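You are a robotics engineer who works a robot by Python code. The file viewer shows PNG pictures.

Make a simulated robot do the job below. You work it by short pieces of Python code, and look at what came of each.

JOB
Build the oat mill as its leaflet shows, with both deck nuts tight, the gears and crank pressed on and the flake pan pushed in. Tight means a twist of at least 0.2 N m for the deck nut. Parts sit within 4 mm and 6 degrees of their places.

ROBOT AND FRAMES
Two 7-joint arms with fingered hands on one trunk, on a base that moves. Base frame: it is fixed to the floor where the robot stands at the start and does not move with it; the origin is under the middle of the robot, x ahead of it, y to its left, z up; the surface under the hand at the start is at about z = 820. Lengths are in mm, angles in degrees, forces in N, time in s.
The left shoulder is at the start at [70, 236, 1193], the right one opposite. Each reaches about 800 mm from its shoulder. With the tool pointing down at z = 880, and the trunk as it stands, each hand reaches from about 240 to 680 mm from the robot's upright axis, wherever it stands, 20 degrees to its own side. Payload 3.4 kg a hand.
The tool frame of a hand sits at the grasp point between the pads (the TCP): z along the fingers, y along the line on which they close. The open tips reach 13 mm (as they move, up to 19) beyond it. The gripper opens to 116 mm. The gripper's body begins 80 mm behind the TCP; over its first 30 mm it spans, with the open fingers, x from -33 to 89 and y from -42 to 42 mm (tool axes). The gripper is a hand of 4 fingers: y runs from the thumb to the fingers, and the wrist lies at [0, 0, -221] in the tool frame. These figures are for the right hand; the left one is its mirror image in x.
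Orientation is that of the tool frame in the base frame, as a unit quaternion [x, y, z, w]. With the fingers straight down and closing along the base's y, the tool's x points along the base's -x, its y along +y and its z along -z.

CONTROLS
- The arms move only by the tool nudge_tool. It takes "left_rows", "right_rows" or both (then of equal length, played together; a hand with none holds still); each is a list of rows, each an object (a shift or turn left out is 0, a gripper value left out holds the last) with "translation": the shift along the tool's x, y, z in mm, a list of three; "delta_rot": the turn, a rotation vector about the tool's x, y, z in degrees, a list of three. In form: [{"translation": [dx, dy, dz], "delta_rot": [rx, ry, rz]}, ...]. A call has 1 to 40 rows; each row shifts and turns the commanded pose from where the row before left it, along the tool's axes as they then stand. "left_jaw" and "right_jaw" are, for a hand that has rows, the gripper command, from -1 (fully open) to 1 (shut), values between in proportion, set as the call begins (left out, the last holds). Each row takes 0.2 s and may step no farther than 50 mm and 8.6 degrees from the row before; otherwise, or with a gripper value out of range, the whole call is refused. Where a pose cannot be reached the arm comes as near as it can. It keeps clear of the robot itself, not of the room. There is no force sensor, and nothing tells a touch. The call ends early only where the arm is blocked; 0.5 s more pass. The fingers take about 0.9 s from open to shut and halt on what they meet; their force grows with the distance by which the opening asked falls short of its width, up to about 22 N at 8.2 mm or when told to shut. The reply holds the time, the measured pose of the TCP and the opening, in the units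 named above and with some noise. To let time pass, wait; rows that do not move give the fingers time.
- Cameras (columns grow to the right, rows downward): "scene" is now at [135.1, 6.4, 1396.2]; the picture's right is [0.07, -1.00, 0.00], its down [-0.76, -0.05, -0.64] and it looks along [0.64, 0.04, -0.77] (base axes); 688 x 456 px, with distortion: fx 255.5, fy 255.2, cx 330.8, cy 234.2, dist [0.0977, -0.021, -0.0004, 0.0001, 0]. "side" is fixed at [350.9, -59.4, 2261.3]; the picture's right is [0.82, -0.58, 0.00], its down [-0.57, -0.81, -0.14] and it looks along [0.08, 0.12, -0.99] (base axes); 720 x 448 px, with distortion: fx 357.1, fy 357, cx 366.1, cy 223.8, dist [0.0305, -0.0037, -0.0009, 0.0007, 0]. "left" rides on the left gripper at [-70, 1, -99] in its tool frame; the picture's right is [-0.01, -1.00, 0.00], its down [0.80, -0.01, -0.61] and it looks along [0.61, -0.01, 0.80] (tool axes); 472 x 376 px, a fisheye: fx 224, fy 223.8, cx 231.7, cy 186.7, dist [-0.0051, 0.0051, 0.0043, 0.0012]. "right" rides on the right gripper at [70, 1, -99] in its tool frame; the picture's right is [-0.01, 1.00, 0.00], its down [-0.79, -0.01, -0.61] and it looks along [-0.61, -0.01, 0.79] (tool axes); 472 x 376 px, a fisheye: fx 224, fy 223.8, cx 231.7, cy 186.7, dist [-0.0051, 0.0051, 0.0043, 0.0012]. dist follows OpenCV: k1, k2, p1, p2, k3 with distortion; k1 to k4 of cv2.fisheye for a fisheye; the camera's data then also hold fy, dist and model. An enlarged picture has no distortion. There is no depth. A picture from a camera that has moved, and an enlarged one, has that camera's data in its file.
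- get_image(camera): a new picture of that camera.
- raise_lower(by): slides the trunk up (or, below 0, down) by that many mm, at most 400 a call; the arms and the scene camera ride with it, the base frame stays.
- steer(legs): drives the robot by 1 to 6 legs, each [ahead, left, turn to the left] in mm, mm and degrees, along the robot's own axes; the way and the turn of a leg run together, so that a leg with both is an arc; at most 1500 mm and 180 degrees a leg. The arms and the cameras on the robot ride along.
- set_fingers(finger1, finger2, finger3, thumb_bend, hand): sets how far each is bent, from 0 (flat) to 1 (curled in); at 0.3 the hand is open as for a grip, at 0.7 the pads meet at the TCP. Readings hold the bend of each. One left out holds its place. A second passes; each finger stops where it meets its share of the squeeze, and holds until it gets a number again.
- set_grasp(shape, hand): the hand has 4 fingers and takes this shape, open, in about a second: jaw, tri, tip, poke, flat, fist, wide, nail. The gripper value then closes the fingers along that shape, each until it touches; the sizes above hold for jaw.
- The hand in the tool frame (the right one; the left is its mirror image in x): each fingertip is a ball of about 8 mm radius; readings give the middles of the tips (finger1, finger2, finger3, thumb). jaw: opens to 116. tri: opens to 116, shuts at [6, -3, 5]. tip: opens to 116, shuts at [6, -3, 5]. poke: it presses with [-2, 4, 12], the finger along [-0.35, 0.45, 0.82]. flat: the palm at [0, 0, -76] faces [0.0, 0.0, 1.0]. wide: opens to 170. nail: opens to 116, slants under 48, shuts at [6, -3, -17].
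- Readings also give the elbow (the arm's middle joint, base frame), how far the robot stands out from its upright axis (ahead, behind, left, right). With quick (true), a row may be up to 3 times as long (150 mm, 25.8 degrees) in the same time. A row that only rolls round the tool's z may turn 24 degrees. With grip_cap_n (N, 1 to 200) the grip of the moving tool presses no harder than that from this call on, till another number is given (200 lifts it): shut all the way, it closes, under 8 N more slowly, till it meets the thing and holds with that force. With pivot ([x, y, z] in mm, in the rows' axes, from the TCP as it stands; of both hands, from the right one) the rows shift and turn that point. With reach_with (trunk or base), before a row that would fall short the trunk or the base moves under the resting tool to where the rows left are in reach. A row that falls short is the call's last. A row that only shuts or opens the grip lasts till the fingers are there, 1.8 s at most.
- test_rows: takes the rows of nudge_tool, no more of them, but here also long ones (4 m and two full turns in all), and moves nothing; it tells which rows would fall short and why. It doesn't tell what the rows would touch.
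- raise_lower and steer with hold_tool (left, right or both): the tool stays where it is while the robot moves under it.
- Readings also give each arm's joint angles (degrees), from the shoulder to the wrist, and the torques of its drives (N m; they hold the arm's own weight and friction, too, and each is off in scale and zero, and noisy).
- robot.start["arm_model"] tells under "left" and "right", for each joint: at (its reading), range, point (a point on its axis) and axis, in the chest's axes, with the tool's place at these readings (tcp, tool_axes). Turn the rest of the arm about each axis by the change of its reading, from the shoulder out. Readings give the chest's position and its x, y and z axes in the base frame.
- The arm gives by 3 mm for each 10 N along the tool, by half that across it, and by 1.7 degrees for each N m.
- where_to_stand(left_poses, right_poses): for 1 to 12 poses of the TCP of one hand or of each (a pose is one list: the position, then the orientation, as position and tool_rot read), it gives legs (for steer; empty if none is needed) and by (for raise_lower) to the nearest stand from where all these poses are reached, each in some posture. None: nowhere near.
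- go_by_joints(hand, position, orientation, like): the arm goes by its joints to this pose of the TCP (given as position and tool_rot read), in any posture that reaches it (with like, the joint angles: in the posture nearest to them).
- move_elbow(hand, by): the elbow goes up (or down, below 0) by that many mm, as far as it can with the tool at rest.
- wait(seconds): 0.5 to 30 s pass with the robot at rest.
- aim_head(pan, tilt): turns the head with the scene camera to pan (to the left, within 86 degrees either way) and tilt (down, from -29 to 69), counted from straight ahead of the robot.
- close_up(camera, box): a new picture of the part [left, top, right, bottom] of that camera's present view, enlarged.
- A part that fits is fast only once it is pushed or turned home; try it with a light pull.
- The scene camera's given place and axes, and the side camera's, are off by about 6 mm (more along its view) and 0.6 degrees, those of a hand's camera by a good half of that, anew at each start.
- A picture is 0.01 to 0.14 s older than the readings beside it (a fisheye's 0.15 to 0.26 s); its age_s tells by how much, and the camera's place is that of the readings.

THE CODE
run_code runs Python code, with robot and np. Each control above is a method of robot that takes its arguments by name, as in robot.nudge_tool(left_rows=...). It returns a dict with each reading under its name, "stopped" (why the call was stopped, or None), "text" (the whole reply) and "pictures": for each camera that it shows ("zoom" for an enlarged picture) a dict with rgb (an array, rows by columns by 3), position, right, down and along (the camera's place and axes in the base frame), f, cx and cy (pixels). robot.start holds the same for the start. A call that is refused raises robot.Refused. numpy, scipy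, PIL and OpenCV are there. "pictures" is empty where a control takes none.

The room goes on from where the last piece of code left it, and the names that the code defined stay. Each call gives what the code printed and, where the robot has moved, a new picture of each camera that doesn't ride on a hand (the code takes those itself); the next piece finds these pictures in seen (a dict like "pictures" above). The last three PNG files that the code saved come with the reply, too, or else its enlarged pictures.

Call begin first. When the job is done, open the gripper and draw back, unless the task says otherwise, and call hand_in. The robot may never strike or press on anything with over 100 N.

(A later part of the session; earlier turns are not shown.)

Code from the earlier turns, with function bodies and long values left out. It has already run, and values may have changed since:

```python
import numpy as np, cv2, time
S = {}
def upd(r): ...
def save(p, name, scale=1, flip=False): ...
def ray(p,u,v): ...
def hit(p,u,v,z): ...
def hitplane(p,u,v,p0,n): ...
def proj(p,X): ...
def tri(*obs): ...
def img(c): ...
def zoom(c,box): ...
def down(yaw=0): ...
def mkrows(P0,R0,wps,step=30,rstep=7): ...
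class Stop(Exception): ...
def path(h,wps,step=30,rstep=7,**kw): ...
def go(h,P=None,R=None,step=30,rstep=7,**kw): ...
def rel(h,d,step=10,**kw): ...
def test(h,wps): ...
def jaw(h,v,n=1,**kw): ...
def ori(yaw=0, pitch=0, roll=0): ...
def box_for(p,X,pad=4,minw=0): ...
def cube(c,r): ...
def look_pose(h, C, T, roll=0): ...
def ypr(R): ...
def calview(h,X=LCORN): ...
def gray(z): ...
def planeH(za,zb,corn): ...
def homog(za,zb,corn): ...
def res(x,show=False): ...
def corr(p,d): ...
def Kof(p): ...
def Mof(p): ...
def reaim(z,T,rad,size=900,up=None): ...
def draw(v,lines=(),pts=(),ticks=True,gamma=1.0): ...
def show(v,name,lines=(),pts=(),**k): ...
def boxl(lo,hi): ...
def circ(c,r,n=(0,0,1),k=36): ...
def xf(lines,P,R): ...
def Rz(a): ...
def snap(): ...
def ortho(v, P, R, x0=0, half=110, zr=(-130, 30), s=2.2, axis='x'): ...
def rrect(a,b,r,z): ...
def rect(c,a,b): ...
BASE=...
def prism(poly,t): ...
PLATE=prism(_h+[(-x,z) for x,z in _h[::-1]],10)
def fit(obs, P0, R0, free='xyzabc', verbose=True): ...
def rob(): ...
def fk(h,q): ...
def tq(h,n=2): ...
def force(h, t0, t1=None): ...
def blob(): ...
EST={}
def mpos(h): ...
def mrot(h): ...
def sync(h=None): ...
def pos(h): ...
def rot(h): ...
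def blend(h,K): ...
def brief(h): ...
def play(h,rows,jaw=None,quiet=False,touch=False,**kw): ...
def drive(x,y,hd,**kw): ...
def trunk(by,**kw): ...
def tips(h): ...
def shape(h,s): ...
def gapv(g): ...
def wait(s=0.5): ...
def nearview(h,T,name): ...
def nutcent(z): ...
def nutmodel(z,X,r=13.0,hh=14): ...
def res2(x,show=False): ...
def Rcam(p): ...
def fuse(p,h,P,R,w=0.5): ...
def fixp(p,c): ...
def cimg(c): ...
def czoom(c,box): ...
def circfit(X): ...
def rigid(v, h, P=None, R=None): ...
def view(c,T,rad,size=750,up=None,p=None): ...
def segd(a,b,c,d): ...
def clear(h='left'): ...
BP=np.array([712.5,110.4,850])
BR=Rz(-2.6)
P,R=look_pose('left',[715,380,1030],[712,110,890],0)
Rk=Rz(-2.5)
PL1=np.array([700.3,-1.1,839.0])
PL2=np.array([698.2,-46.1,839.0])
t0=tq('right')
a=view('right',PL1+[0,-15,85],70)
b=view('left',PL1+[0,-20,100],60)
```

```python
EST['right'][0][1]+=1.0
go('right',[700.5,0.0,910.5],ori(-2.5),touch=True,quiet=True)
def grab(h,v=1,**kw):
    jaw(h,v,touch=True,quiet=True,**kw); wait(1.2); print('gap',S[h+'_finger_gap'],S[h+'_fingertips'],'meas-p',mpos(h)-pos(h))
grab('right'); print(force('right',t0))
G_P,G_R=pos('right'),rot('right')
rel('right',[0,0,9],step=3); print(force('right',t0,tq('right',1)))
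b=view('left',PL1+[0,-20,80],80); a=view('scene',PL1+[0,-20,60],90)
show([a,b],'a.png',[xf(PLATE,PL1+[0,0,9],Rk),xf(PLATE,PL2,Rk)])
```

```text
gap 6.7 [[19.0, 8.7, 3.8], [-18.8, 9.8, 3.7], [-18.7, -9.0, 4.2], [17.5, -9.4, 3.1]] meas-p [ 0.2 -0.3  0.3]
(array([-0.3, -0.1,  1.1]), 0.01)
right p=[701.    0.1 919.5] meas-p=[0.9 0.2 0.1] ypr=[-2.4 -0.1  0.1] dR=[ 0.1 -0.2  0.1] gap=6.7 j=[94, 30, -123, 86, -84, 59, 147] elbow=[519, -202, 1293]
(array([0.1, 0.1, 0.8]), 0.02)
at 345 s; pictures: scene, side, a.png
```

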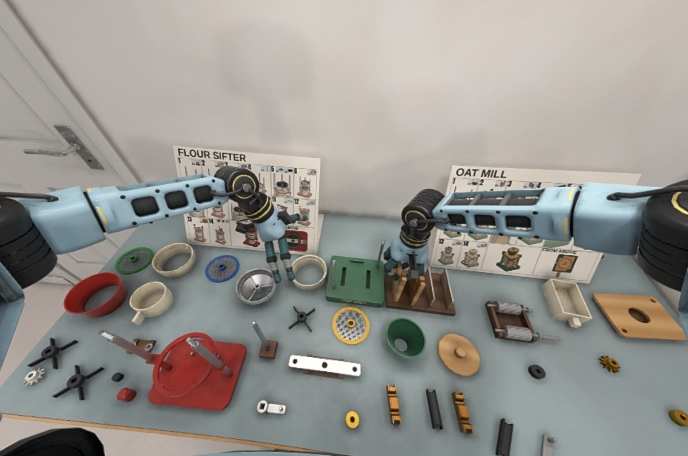

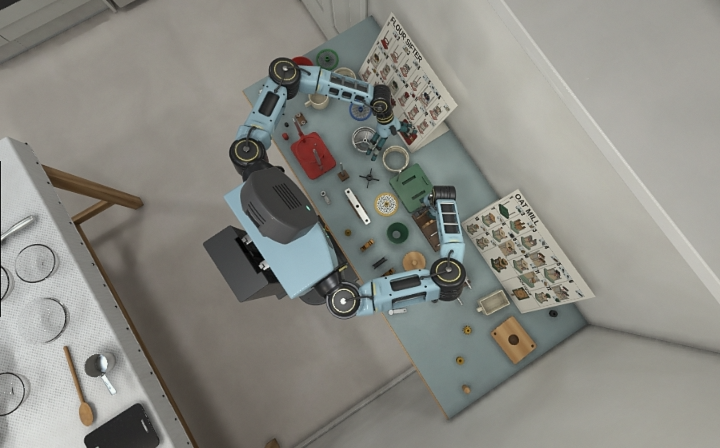

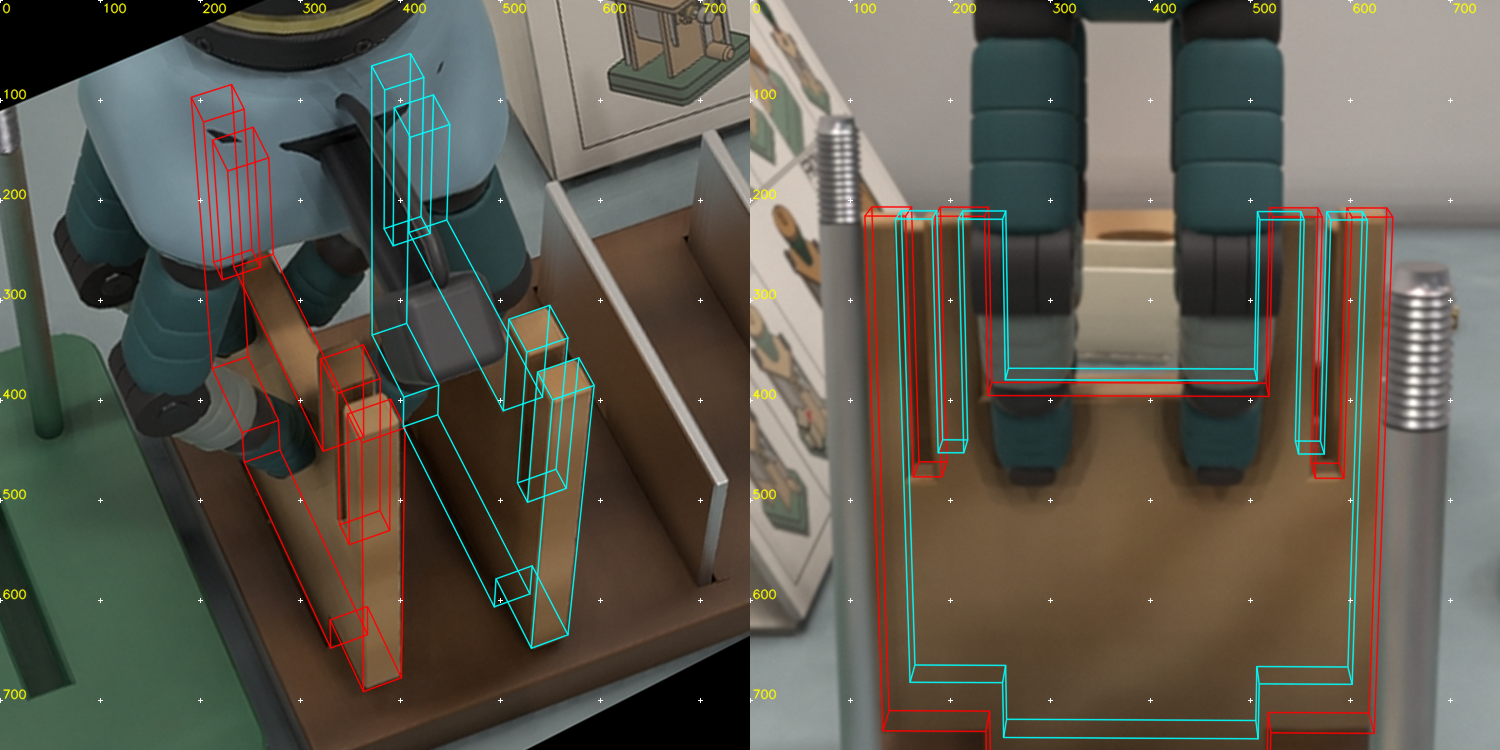

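```python
def B(u,v,z): return BP+BR.apply([u,v,z])
BP=np.array([712.3,110.0,850.0]);BR=Rz(-2.6)
def inhand(h,P,R,HP=None,HR=None):
    HP=pos(h) if HP is None else HP;HR=HR or rot(h); return HR.inv().apply(np.array(P)-HP),HR.inv()*R
def held(h,g): return pos(h)+rot(h).apply(g[0]),rot(h)*g[1]
def handfor(g,P,R):
    HR=R*g[1].inv(); return np.array(P,float)-HR.apply(g[0]),HR
g=inhand('right',PL1+[0.4,1.0,9],Rk)
go('right',pos('right')+[0,0,30],step=8,quiet=True)
go('right',[700,0,1095],step=25,quiet=True)
P,R=handfor(g,B(0,-36,19),BR)
path('right',[([P[0],P[1],1095],R),(P+[0,0,25],R)],step=25); go('right',P,R,step=8); wait()
def look2(T,rad,models,cams=('left','scene'),name='a.png',size=750,**k):
    V=[view(c,T,rad,size) for c in cams]; show(V,name,models,**k); return V
V=look2(B(0,-36,45),85,[xf(PLATE,*held('right',g)),xf(BASE,BP,BR)])
W=look2(B(0,-36,5),45,[],name='b.png')
```

```text
right p=[711.8  74.  966. ] meas-p=[ 0.6 -0.2  0.3] ypr=[-2.7 -0.1  0.2] dR=[ 0.1 -0.  -0.1] gap=6.7 j=[96, 19, -118, 80, -79, 66, 151] elbow=[536, -147, 1308]
right p=[711.3  74.1 940.3] meas-p=[ 0.5 -0.2 -0.3] ypr=[-2.7 -0.2  0.1] dR=[ 0.1 -0.1 -0.2] gap=6.7 j=[93, 18, -119, 79, -81, 63, 151] elbow=[538, -143, 1294]
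at 353 s; pictures: scene, side, a.png, b.png
```

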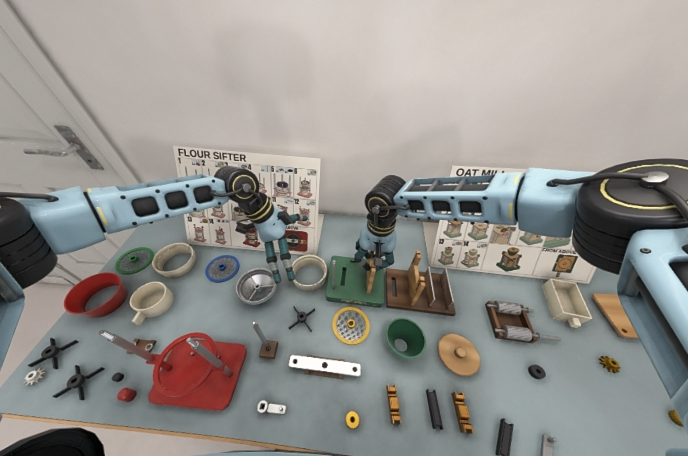

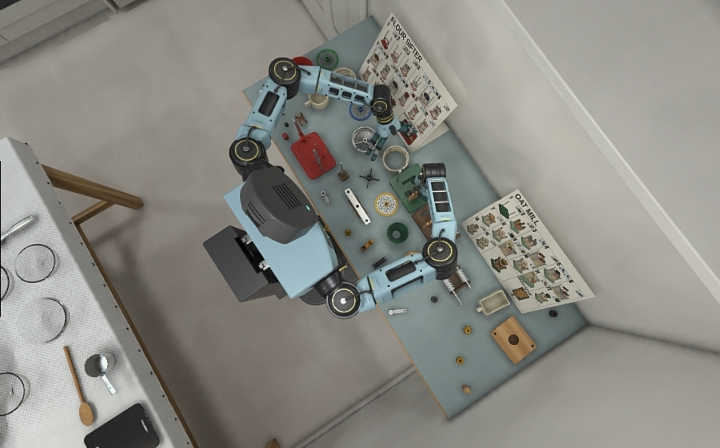

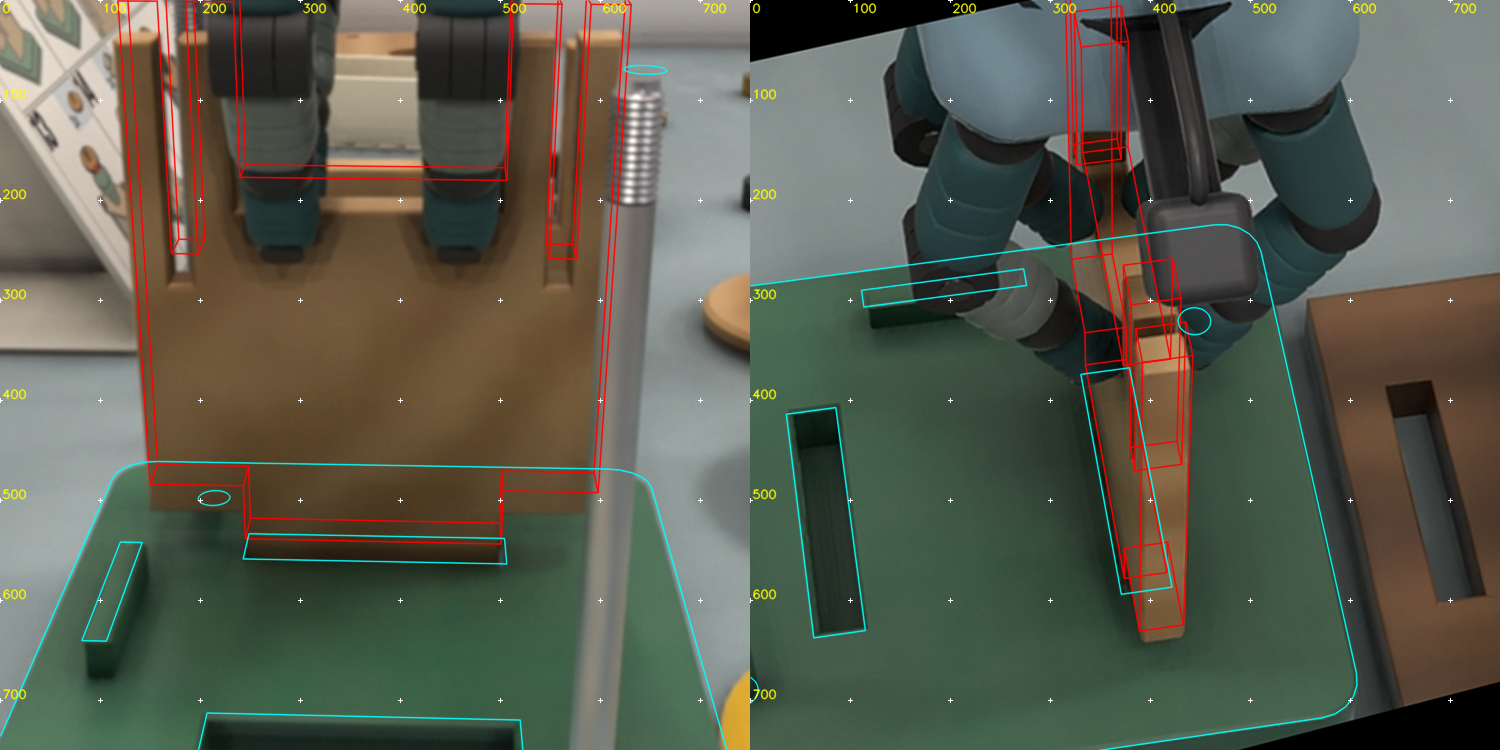

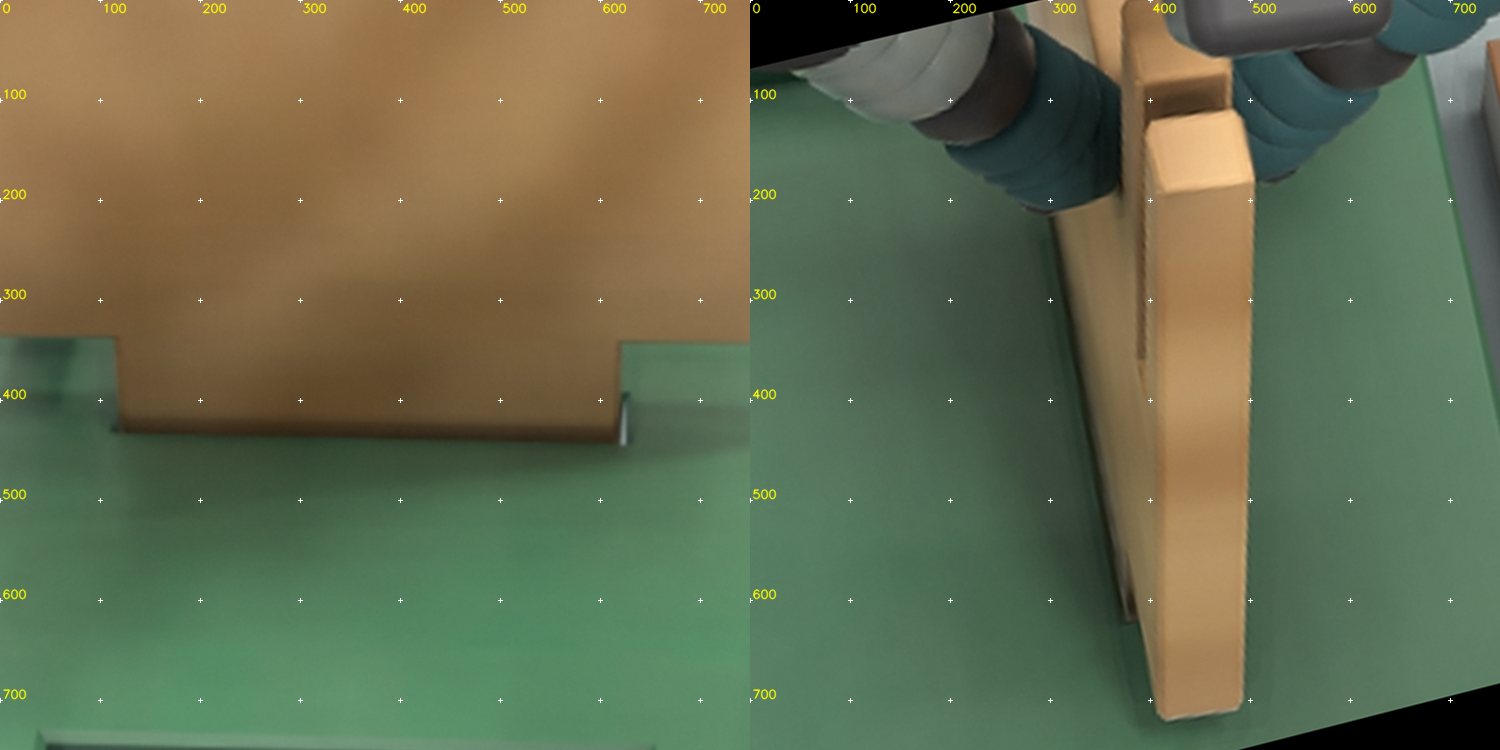

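```python
print(S['right_fingertips'],S['right_bend'])
t0=tq('right',1)
def press(h,d,n,fmax,t0,verbose=True):
    d=np.array(d,float)
    for i in range(n):
        rel(h,d,touch=True,quiet=True); F,tw=force(h,t0)
        if verbose: print(pos(h),mpos(h)-pos(h),F,tw,S[h+'_finger_gap'])
        if F@d/np.linalg.norm(d)>fmax: return True
    return False
press('right',[0,0,-3],6,5,t0)
V=look2(B(0,-36,45),85,[xf(PLATE,B(0,-36,0),BR)]); print(S['right_fingertips'])
```

```text
[[19.0, 8.7, 3.8], [-18.8, 9.8, 3.7], [-18.8, -8.7, 4.7], [17.8, -10.0, 2.6]] [0.69, 0.69, 0.69, 0.68]
[711.3  74.1 937.3] [-0.2 -1.6 -0.2] [ 1.1 -0.3 -2.1] -0.06 6.8
[711.3  74.1 934.3] [-0.1 -0.1 -0.4] [ 1.1  0.3 -1.5] -0.1 6.8
[711.3  74.1 931.3] [ 0.  -1.4  0.3] [ 0.4  0.2 -1.7] -0.05 6.8
[711.3  74.1 928.3] [ 0.  -0.1 -0.1] [-0.1  0.4 -1. ] -0.04 6.8
[711.3  74.1 925.3] [-0.2 -0.5  2.6] [ 0.1  0.3 -7. ] -0.14 6.8
[[19.0, 8.7, 3.8], [-18.8, 9.8, 3.7], [-18.8, -8.7, 4.7], [18.0, -9.8, 4.0]]
at 356 s; pictures: scene, side, a.png
```

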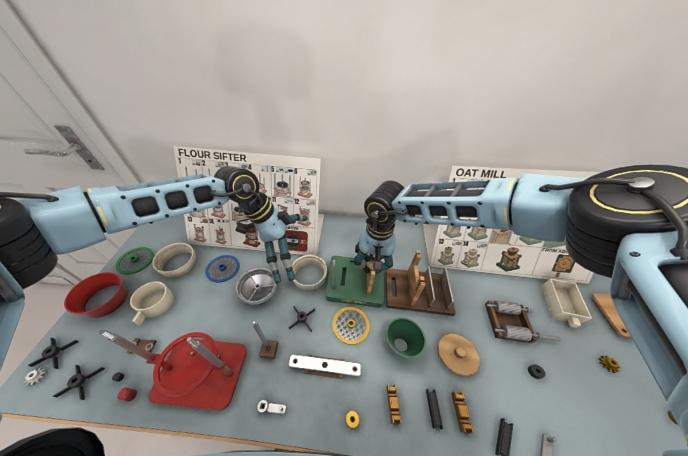

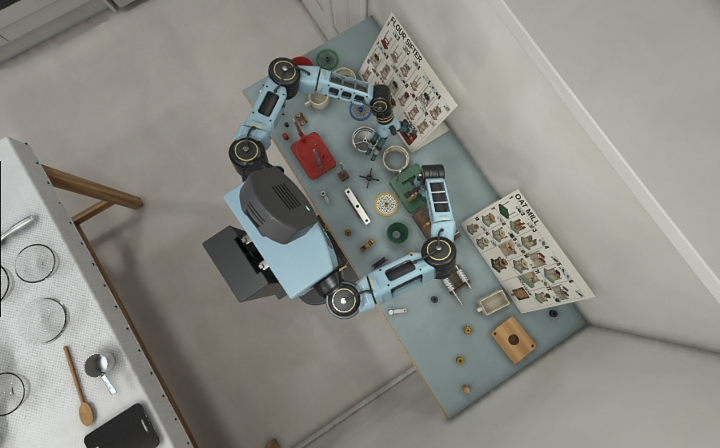

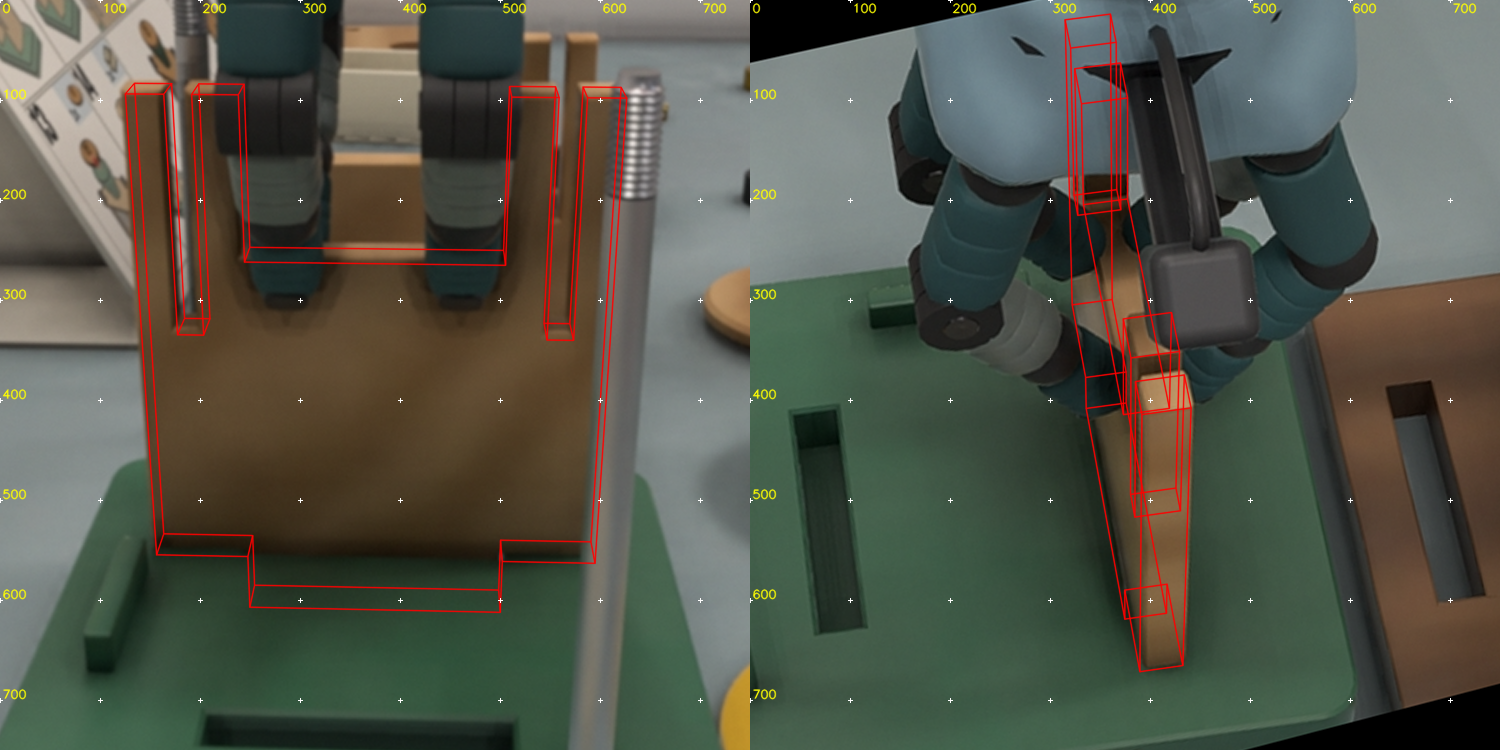

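```python
rel('right',[0,0,1.5],touch=True,quiet=True)
jaw('right',gapv(26),touch=True); 
go('right',pos('right')+[0,0,40],step=10,quiet=True)
go('right',pos('right')+[0,0,70],step=25,quiet=True)
go('right',[698.3,-45.8,1030],ori(-2.5))
V=look2(B(0,-36,55),85,[xf(PLATE,B(0,-36,0),BR),xf(BASE,BP,BR)])
W=[view('left',B(35,-36,3),30),view('right',PL2+[0,0,80],70)]; show(W,'b.png',[xf(PLATE,PL2,Rk)])
```

```text
right p=[711.3  74.1 926.8] meas-p=[-1.7  0.7 -0. ] ypr=[-2.7 -0.2  0.1] dR=[-0.   0.   0.1] gap=25.6 j=[91, 16, -120, 77, -82, 61, 150] elbow=[539, -140, 1291]
right p=[ 698.5  -45.7 1030.4] meas-p=[0.4 0.2 0.5] ypr=[-2.5 -0.1 -0.1] dR=[-0.1 -0.2 -0. ] gap=25.6 j=[108, 42, -119, 97, -79, 72, 142] elbow=[478, -246, 1343]
at 363 s; pictures: scene, side, a.png, b.png
```

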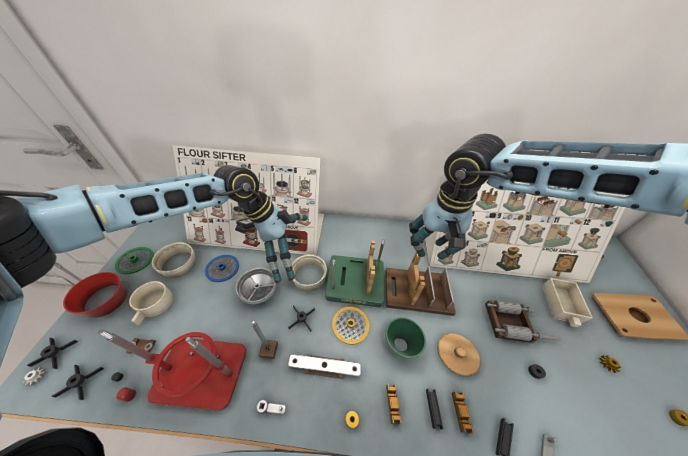

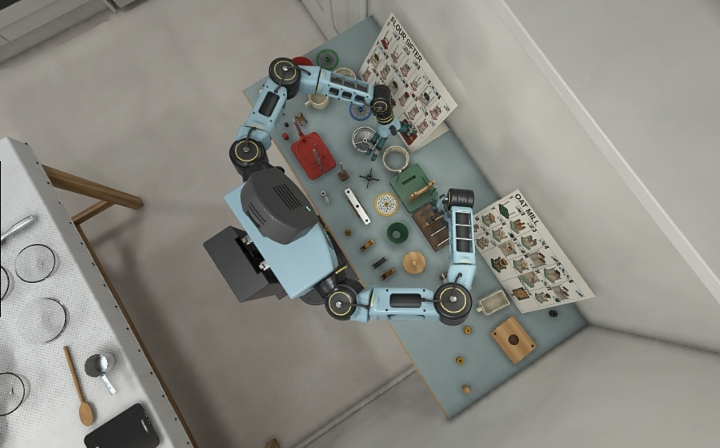

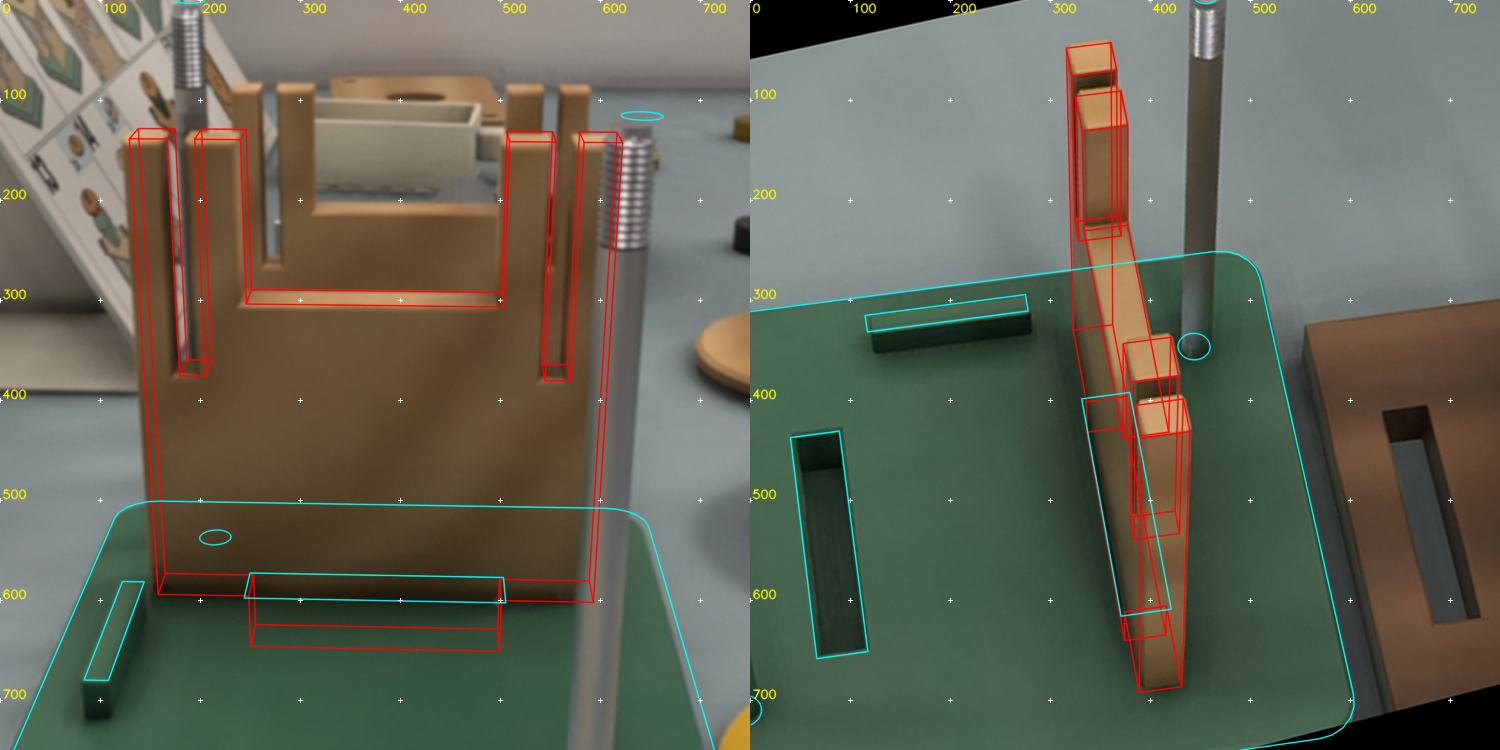

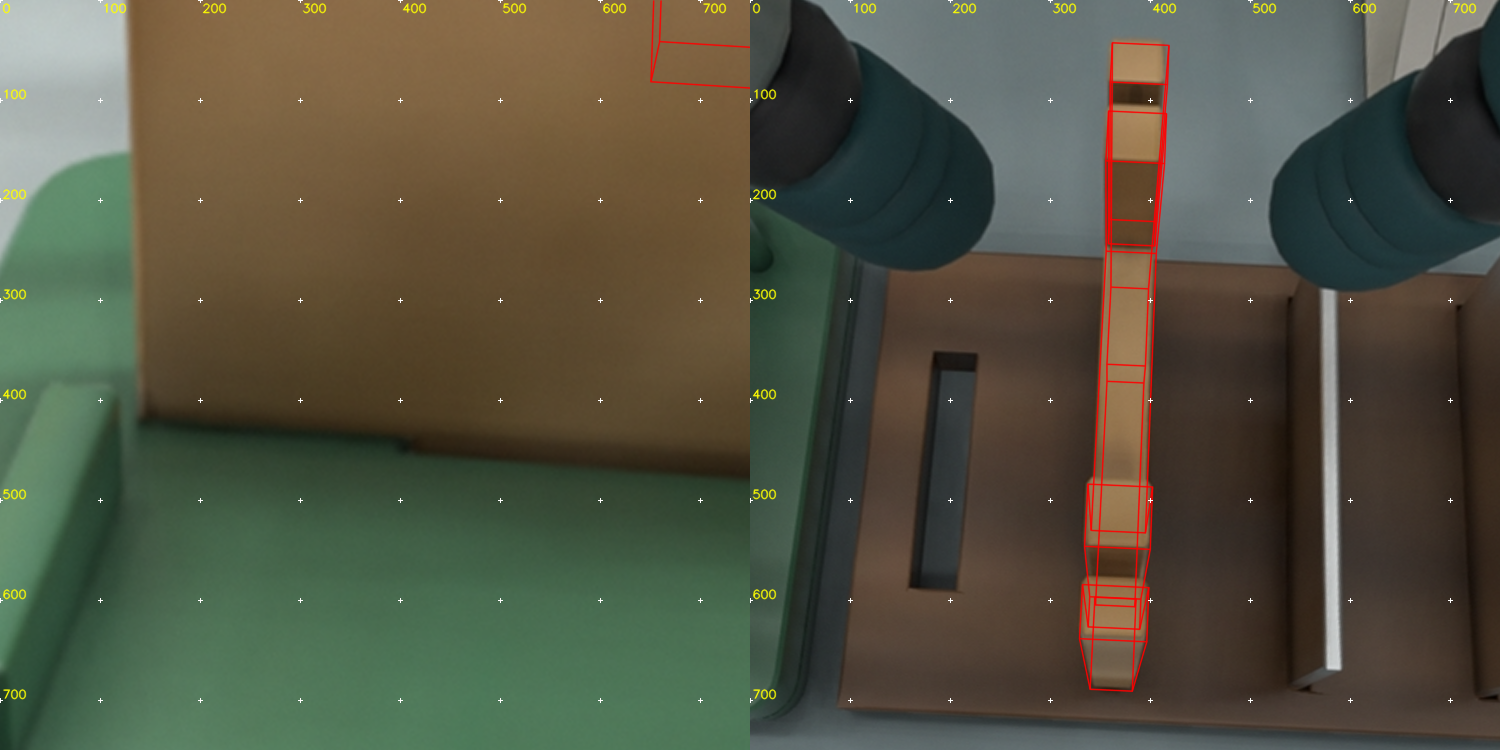

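```python
PL2=np.array([698.4,-45.8,839.0])
go('right',[698.4,-45.8,930],ori(-2.5),step=20,quiet=True); go('right',[698.4,-45.8,901],ori(-2.5),step=8)
t0=tq('right',1)
grab('right'); g=inhand('right',PL2,Rk)
def own(h,T,rad,size=500):
    v=view(h,pos(h)+rot(h).apply(T),rad,size); return rigid(v,h)
O=[own('right',[25,0,-15],45)]
rel('right',[0,0,10],step=4,quiet=True); print(force('right',t0)); O.append(own('right',[25,0,-15],45))
rel('right',[0,0,20],step=5,quiet=True); print(force('right',t0)); O.append(own('right',[25,0,-15],45))
wait(3); O.append(own('right',[25,0,-15],45))
rel('right',[0,0,60],step=25,quiet=True); O.append(own('right',[25,0,-15],45))
wait(2); O.append(own('right',[25,0,-15],45))
show(O[:3],'a.png',[xf(PLATE,*g)]); show(O[3:],'b.png',[xf(PLATE,*g)])
```

```text
right p=[698.3 -45.8 901. ] meas-p=[-0.3  0.  -0.1] ypr=[-2.5 -0.  -0.1] dR=[-0.2  0.  -0.1] gap=25.6 j=[91, 35, -123, 86, -87, 58, 142] elbow=[508, -221, 1281]
gap 4.9 [[19.9, 12.0, 3.8], [-19.5, 11.1, 4.2], [-19.1, -8.7, 4.3], [18.1, -7.0, 3.3]] meas-p [ 0.  -0.5 -0.3]
(array([-0.7,  0.3,  1.1]), 0.0)
(array([-0.5,  0.3,  1.9]), -0.02)
at 378 s; pictures: scene, side, a.png, b.png
```

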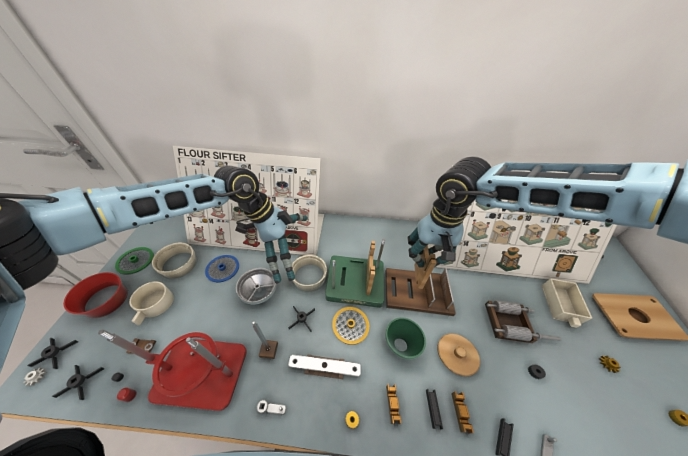

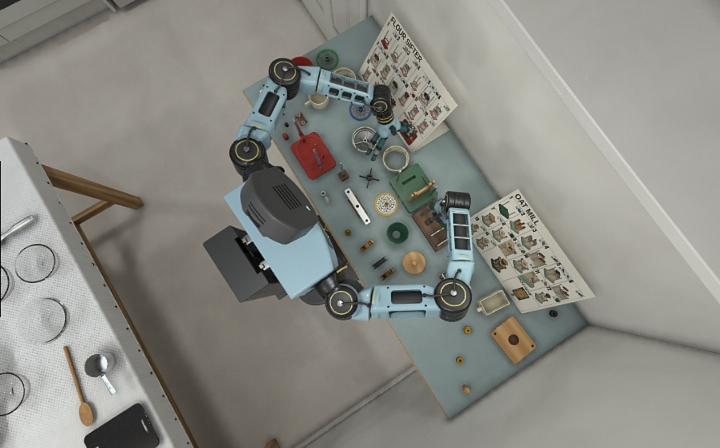

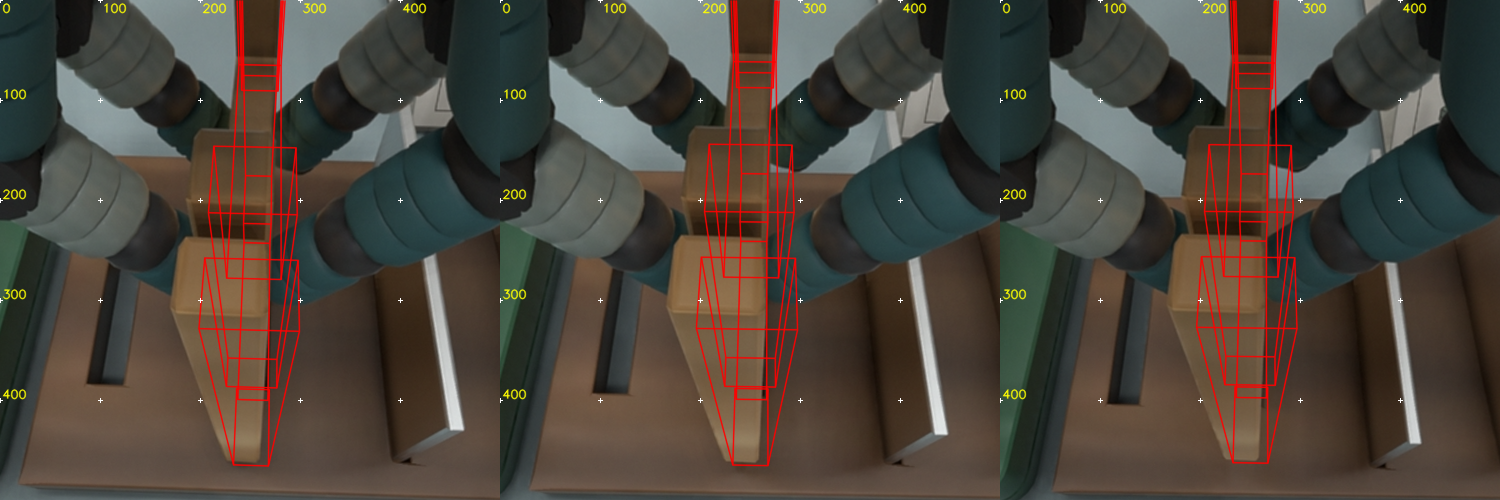

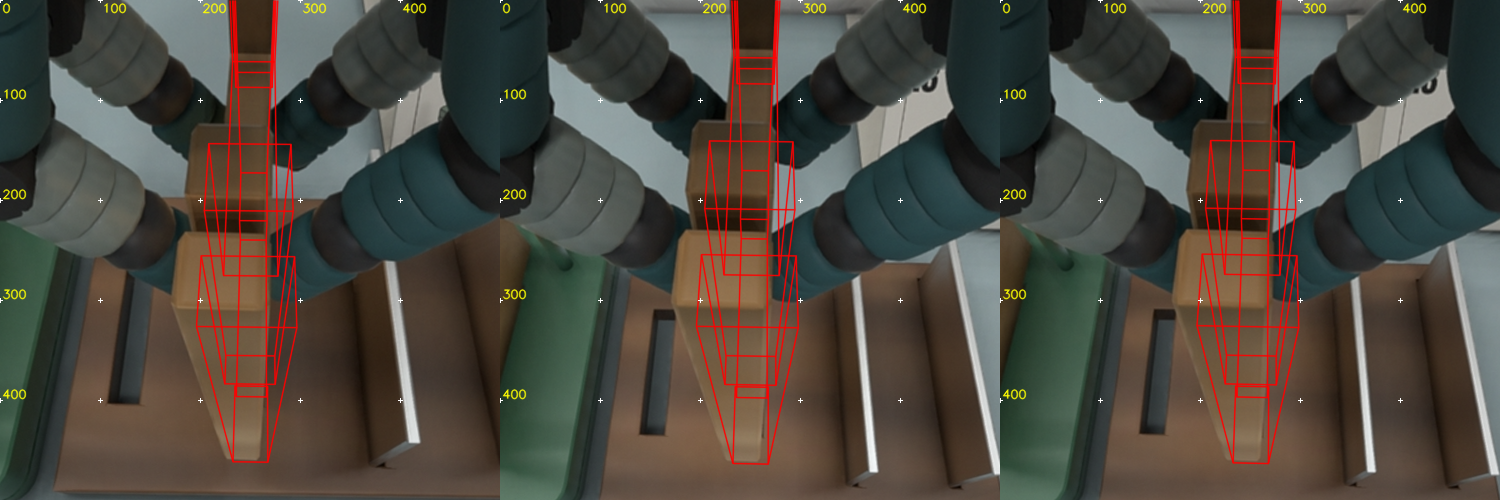

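```python
_h=[(30,-19),(30,0),(51.9,0),(51.9,110),(43.7,110),(43.7,56.3),(38.7,56.3),(38.7,110),(28.2,110),(28.2,73.5)]
PLATE=prism(_h+[(-x,z) for x,z in _h[::-1]],10)
go('right',[699,-45,1095],step=25,quiet=True)
g=(g[0]+[0,1.2,0],g[1])
P,R=handfor(g,B(0,36,26),BR)
path('right',[([P[0],P[1],1095],R),(P+[0,0,25],R)],step=25); go('right',P,R,step=8); wait()
V=look2(B(0,36,65),90,[xf(PLATE,*held('right',g)),xf(BASE,BP,BR)])
W=[view('right',B(-40,36,20),45),view('left',B(0,36,12),45)]; show(W,'b.png',[xf(PLATE,*held('right',g)),xf(BASE,BP,BR)])
```

```text
right p=[713.3 146.3 962.3] meas-p=[-0.1  0.5 -0.2] ypr=[-2.6  0.3 -0. ] dR=[0.  0.1 0. ] gap=5.0 j=[93, 6, -116, 68, -77, 68, 152] elbow=[542, -89, 1296]
right p=[713.6 144.7 938.4] meas-p=[-0.2 -0.   0.6] ypr=[-2.6 -0.1 -0. ] dR=[ 0.  -0.1  0. ] gap=5.0 j=[90, 5, -117, 67, -79, 65, 152] elbow=[547, -81, 1285]
at 385 s; pictures: scene, side, a.png, b.png
```

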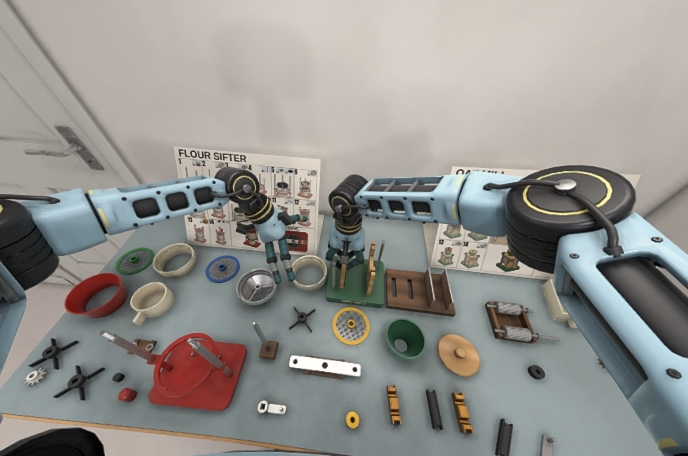

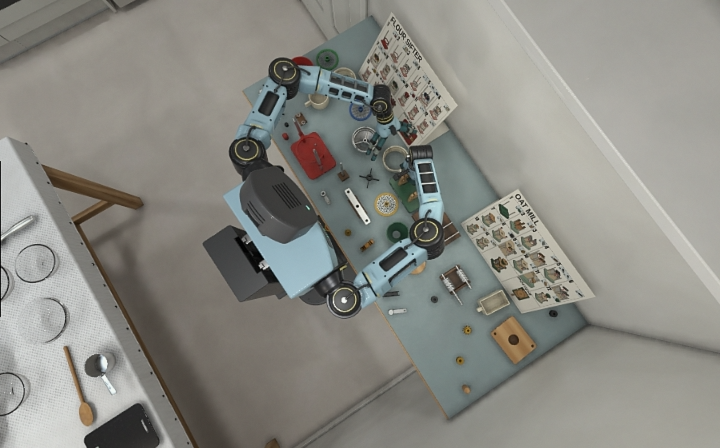

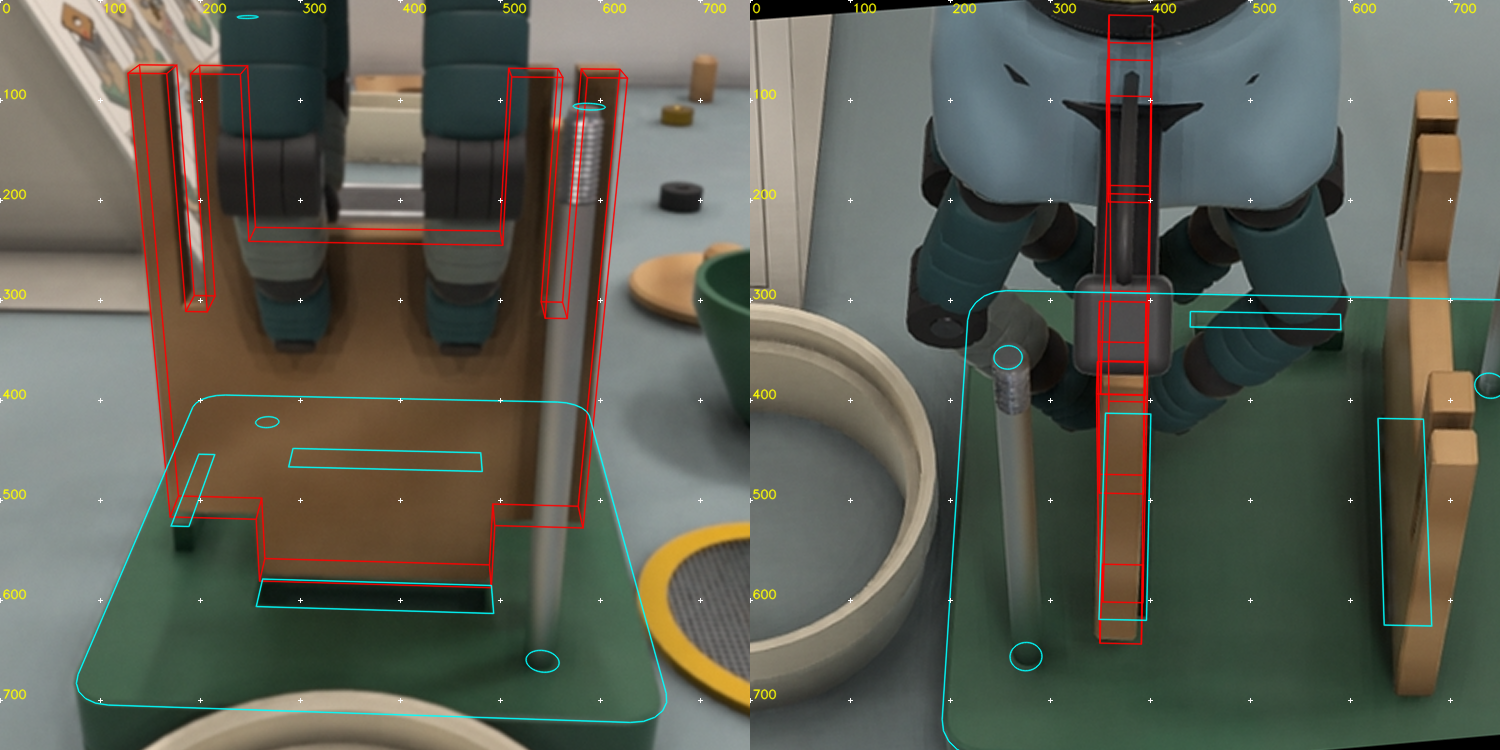

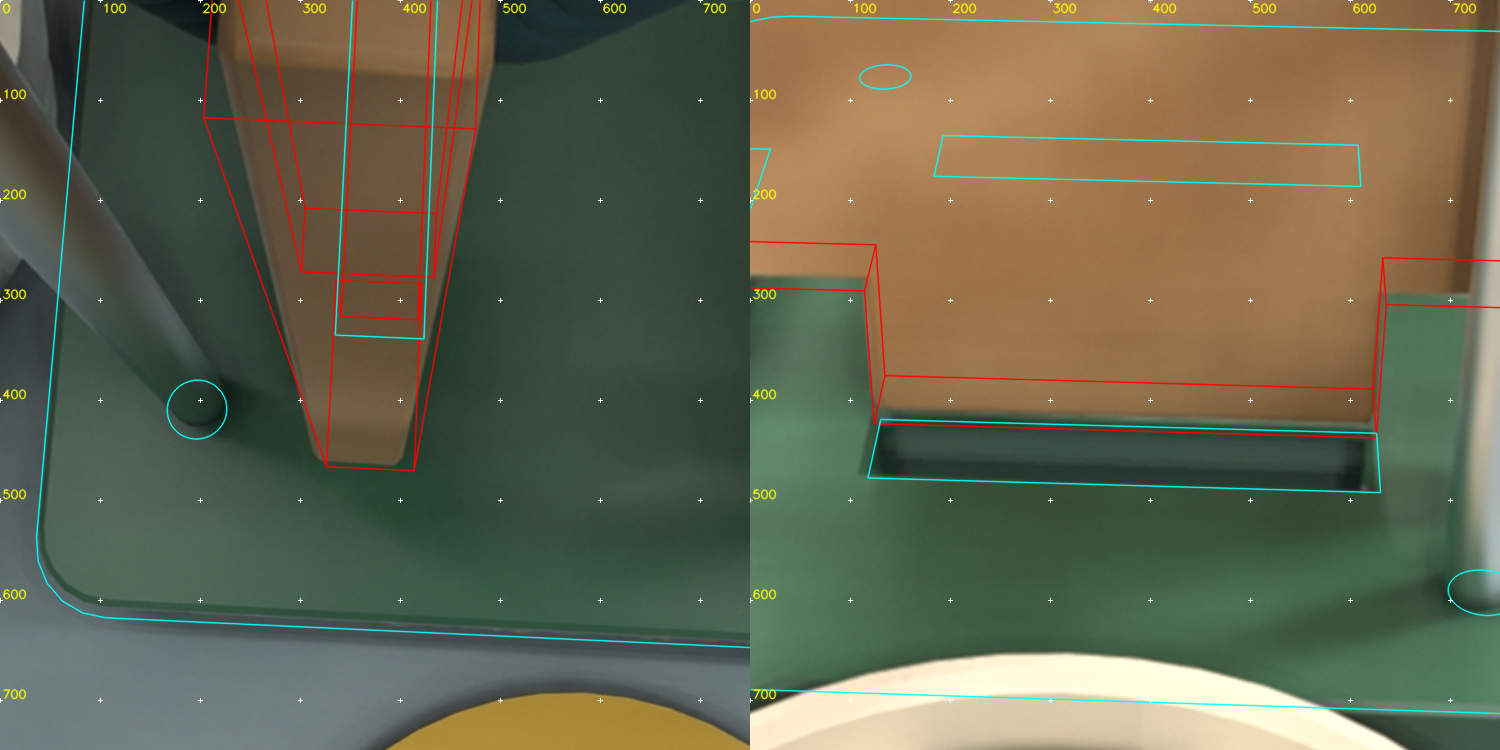

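```python
rel('right',[0.6,-1.2,-3],quiet=True); t0=tq('right',1)
ok=press('right',[0,0,-3],10,5,t0)
V=look2(B(0,36,55),90,[xf(PLATE,B(0,36,0.5),BR)])
```

```text
[713.7 143.6 932.4] [2.1 0.4 0.7] [ 0.   0.4 -0.9] 0.0 5.0
[713.7 143.6 929.4] [-0.2 -0.2 -0.1] [ 0.1  0.3 -1.3] 0.02 4.9
[713.7 143.6 926.4] [-0.1 -0.3  1. ] [ 0.4  0.4 -1.8] -0.01 4.9
[713.7 143.6 923.4] [ 1.  -1.6  0.1] [ 0.2  0.1 -1.5] 0.06 4.9
[713.7 143.6 920.4] [ 1.  -2.   0.5] [ 0.6  0.1 -2.2] 0.02 4.8
[713.7 143.6 917.4] [ 0.6 -0.5 -1. ] [-0.3  0.2  0.1] -0.02 4.8
[713.7 143.6 914.4] [-0.1 -1.2  0.9] [ 0.5  0.3 -1.4] 0.01 4.9
[713.7 143.6 911.4] [ 0.1 -0.2  0.6] [ 0.2  0.6 -2. ] 0.05 4.9
[713.7 143.6 908.4] [-0.2  0.1  3.2] [ 0.5  0.8 -7. ] 0.0 4.9
at 391 s; pictures: scene, side, a.png
```

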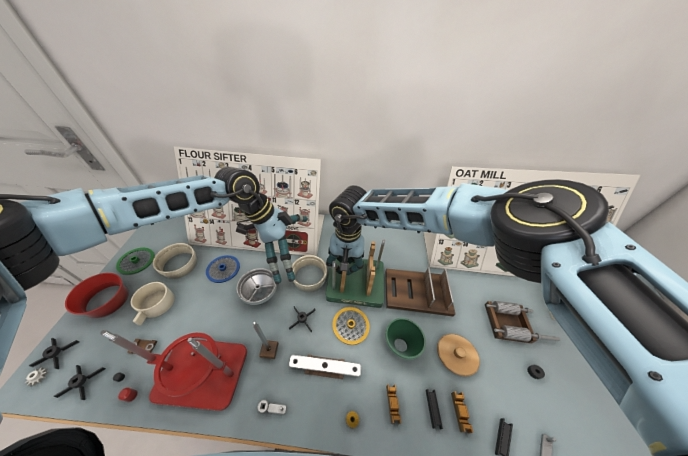

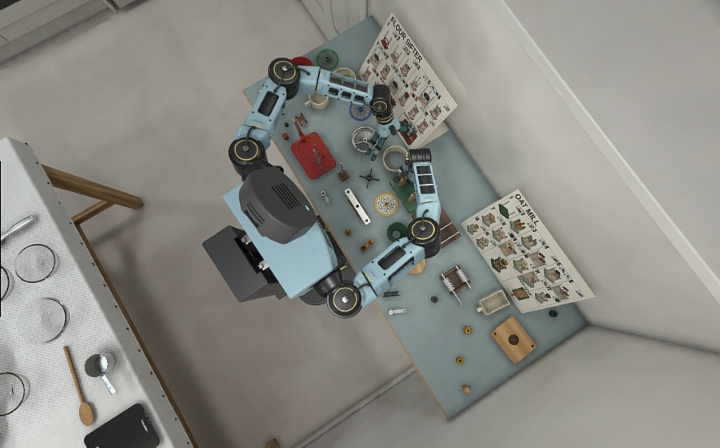

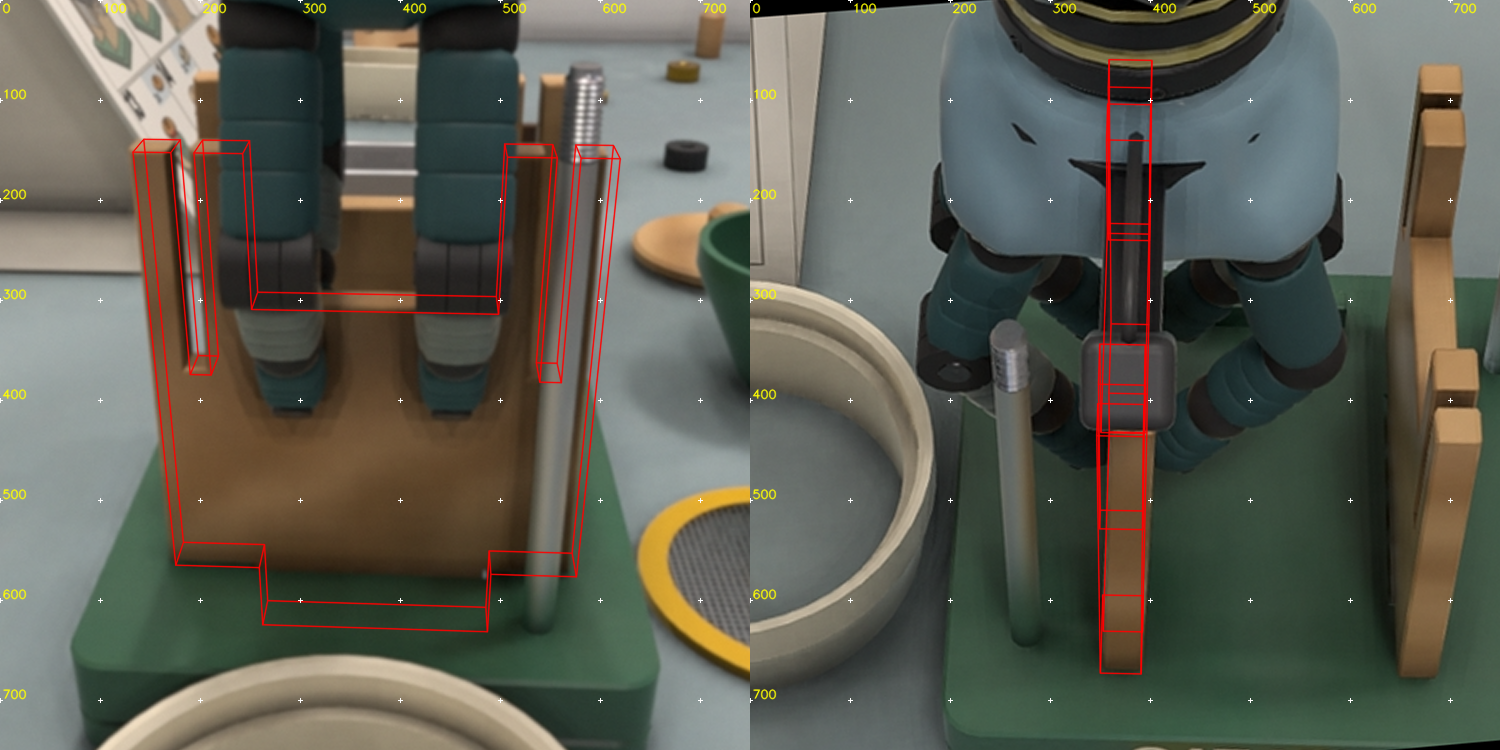

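```python
rel('right',[0,1.0,2.5],touch=True,quiet=True)
jaw('right',gapv(26),touch=True,quiet=True)
go('right',pos('right')+[0,0,50],step=10,quiet=True)
go('right',[713,140,1060],step=25,quiet=True)
go('right',B(0,-70,210),ori(87.4),jaw=-1); wait()
M=[xf(PLATE,B(0,36,0.5),BR),xf(PLATE,B(0,-36,0.5),BR)]
a=view('right',B(0,0,110),70,1000,up=BR.apply([1,0,0])); show(a,'a.png',M)
V=look2(B(0,0,80),90,M,name='b.png')
```

```text
right p=[ 709.6   38.6 1061.4] meas-p=[ 0.1 -0.4  0.4] ypr=[87.4  0.1 -0. ] dR=[-0.  0.  0.] gap=115.7 j=[103, 29, -109, 88, -78, 78, 59] elbow=[521, -193, 1340]
at 400 s; pictures: scene, side, a.png, b.png
```

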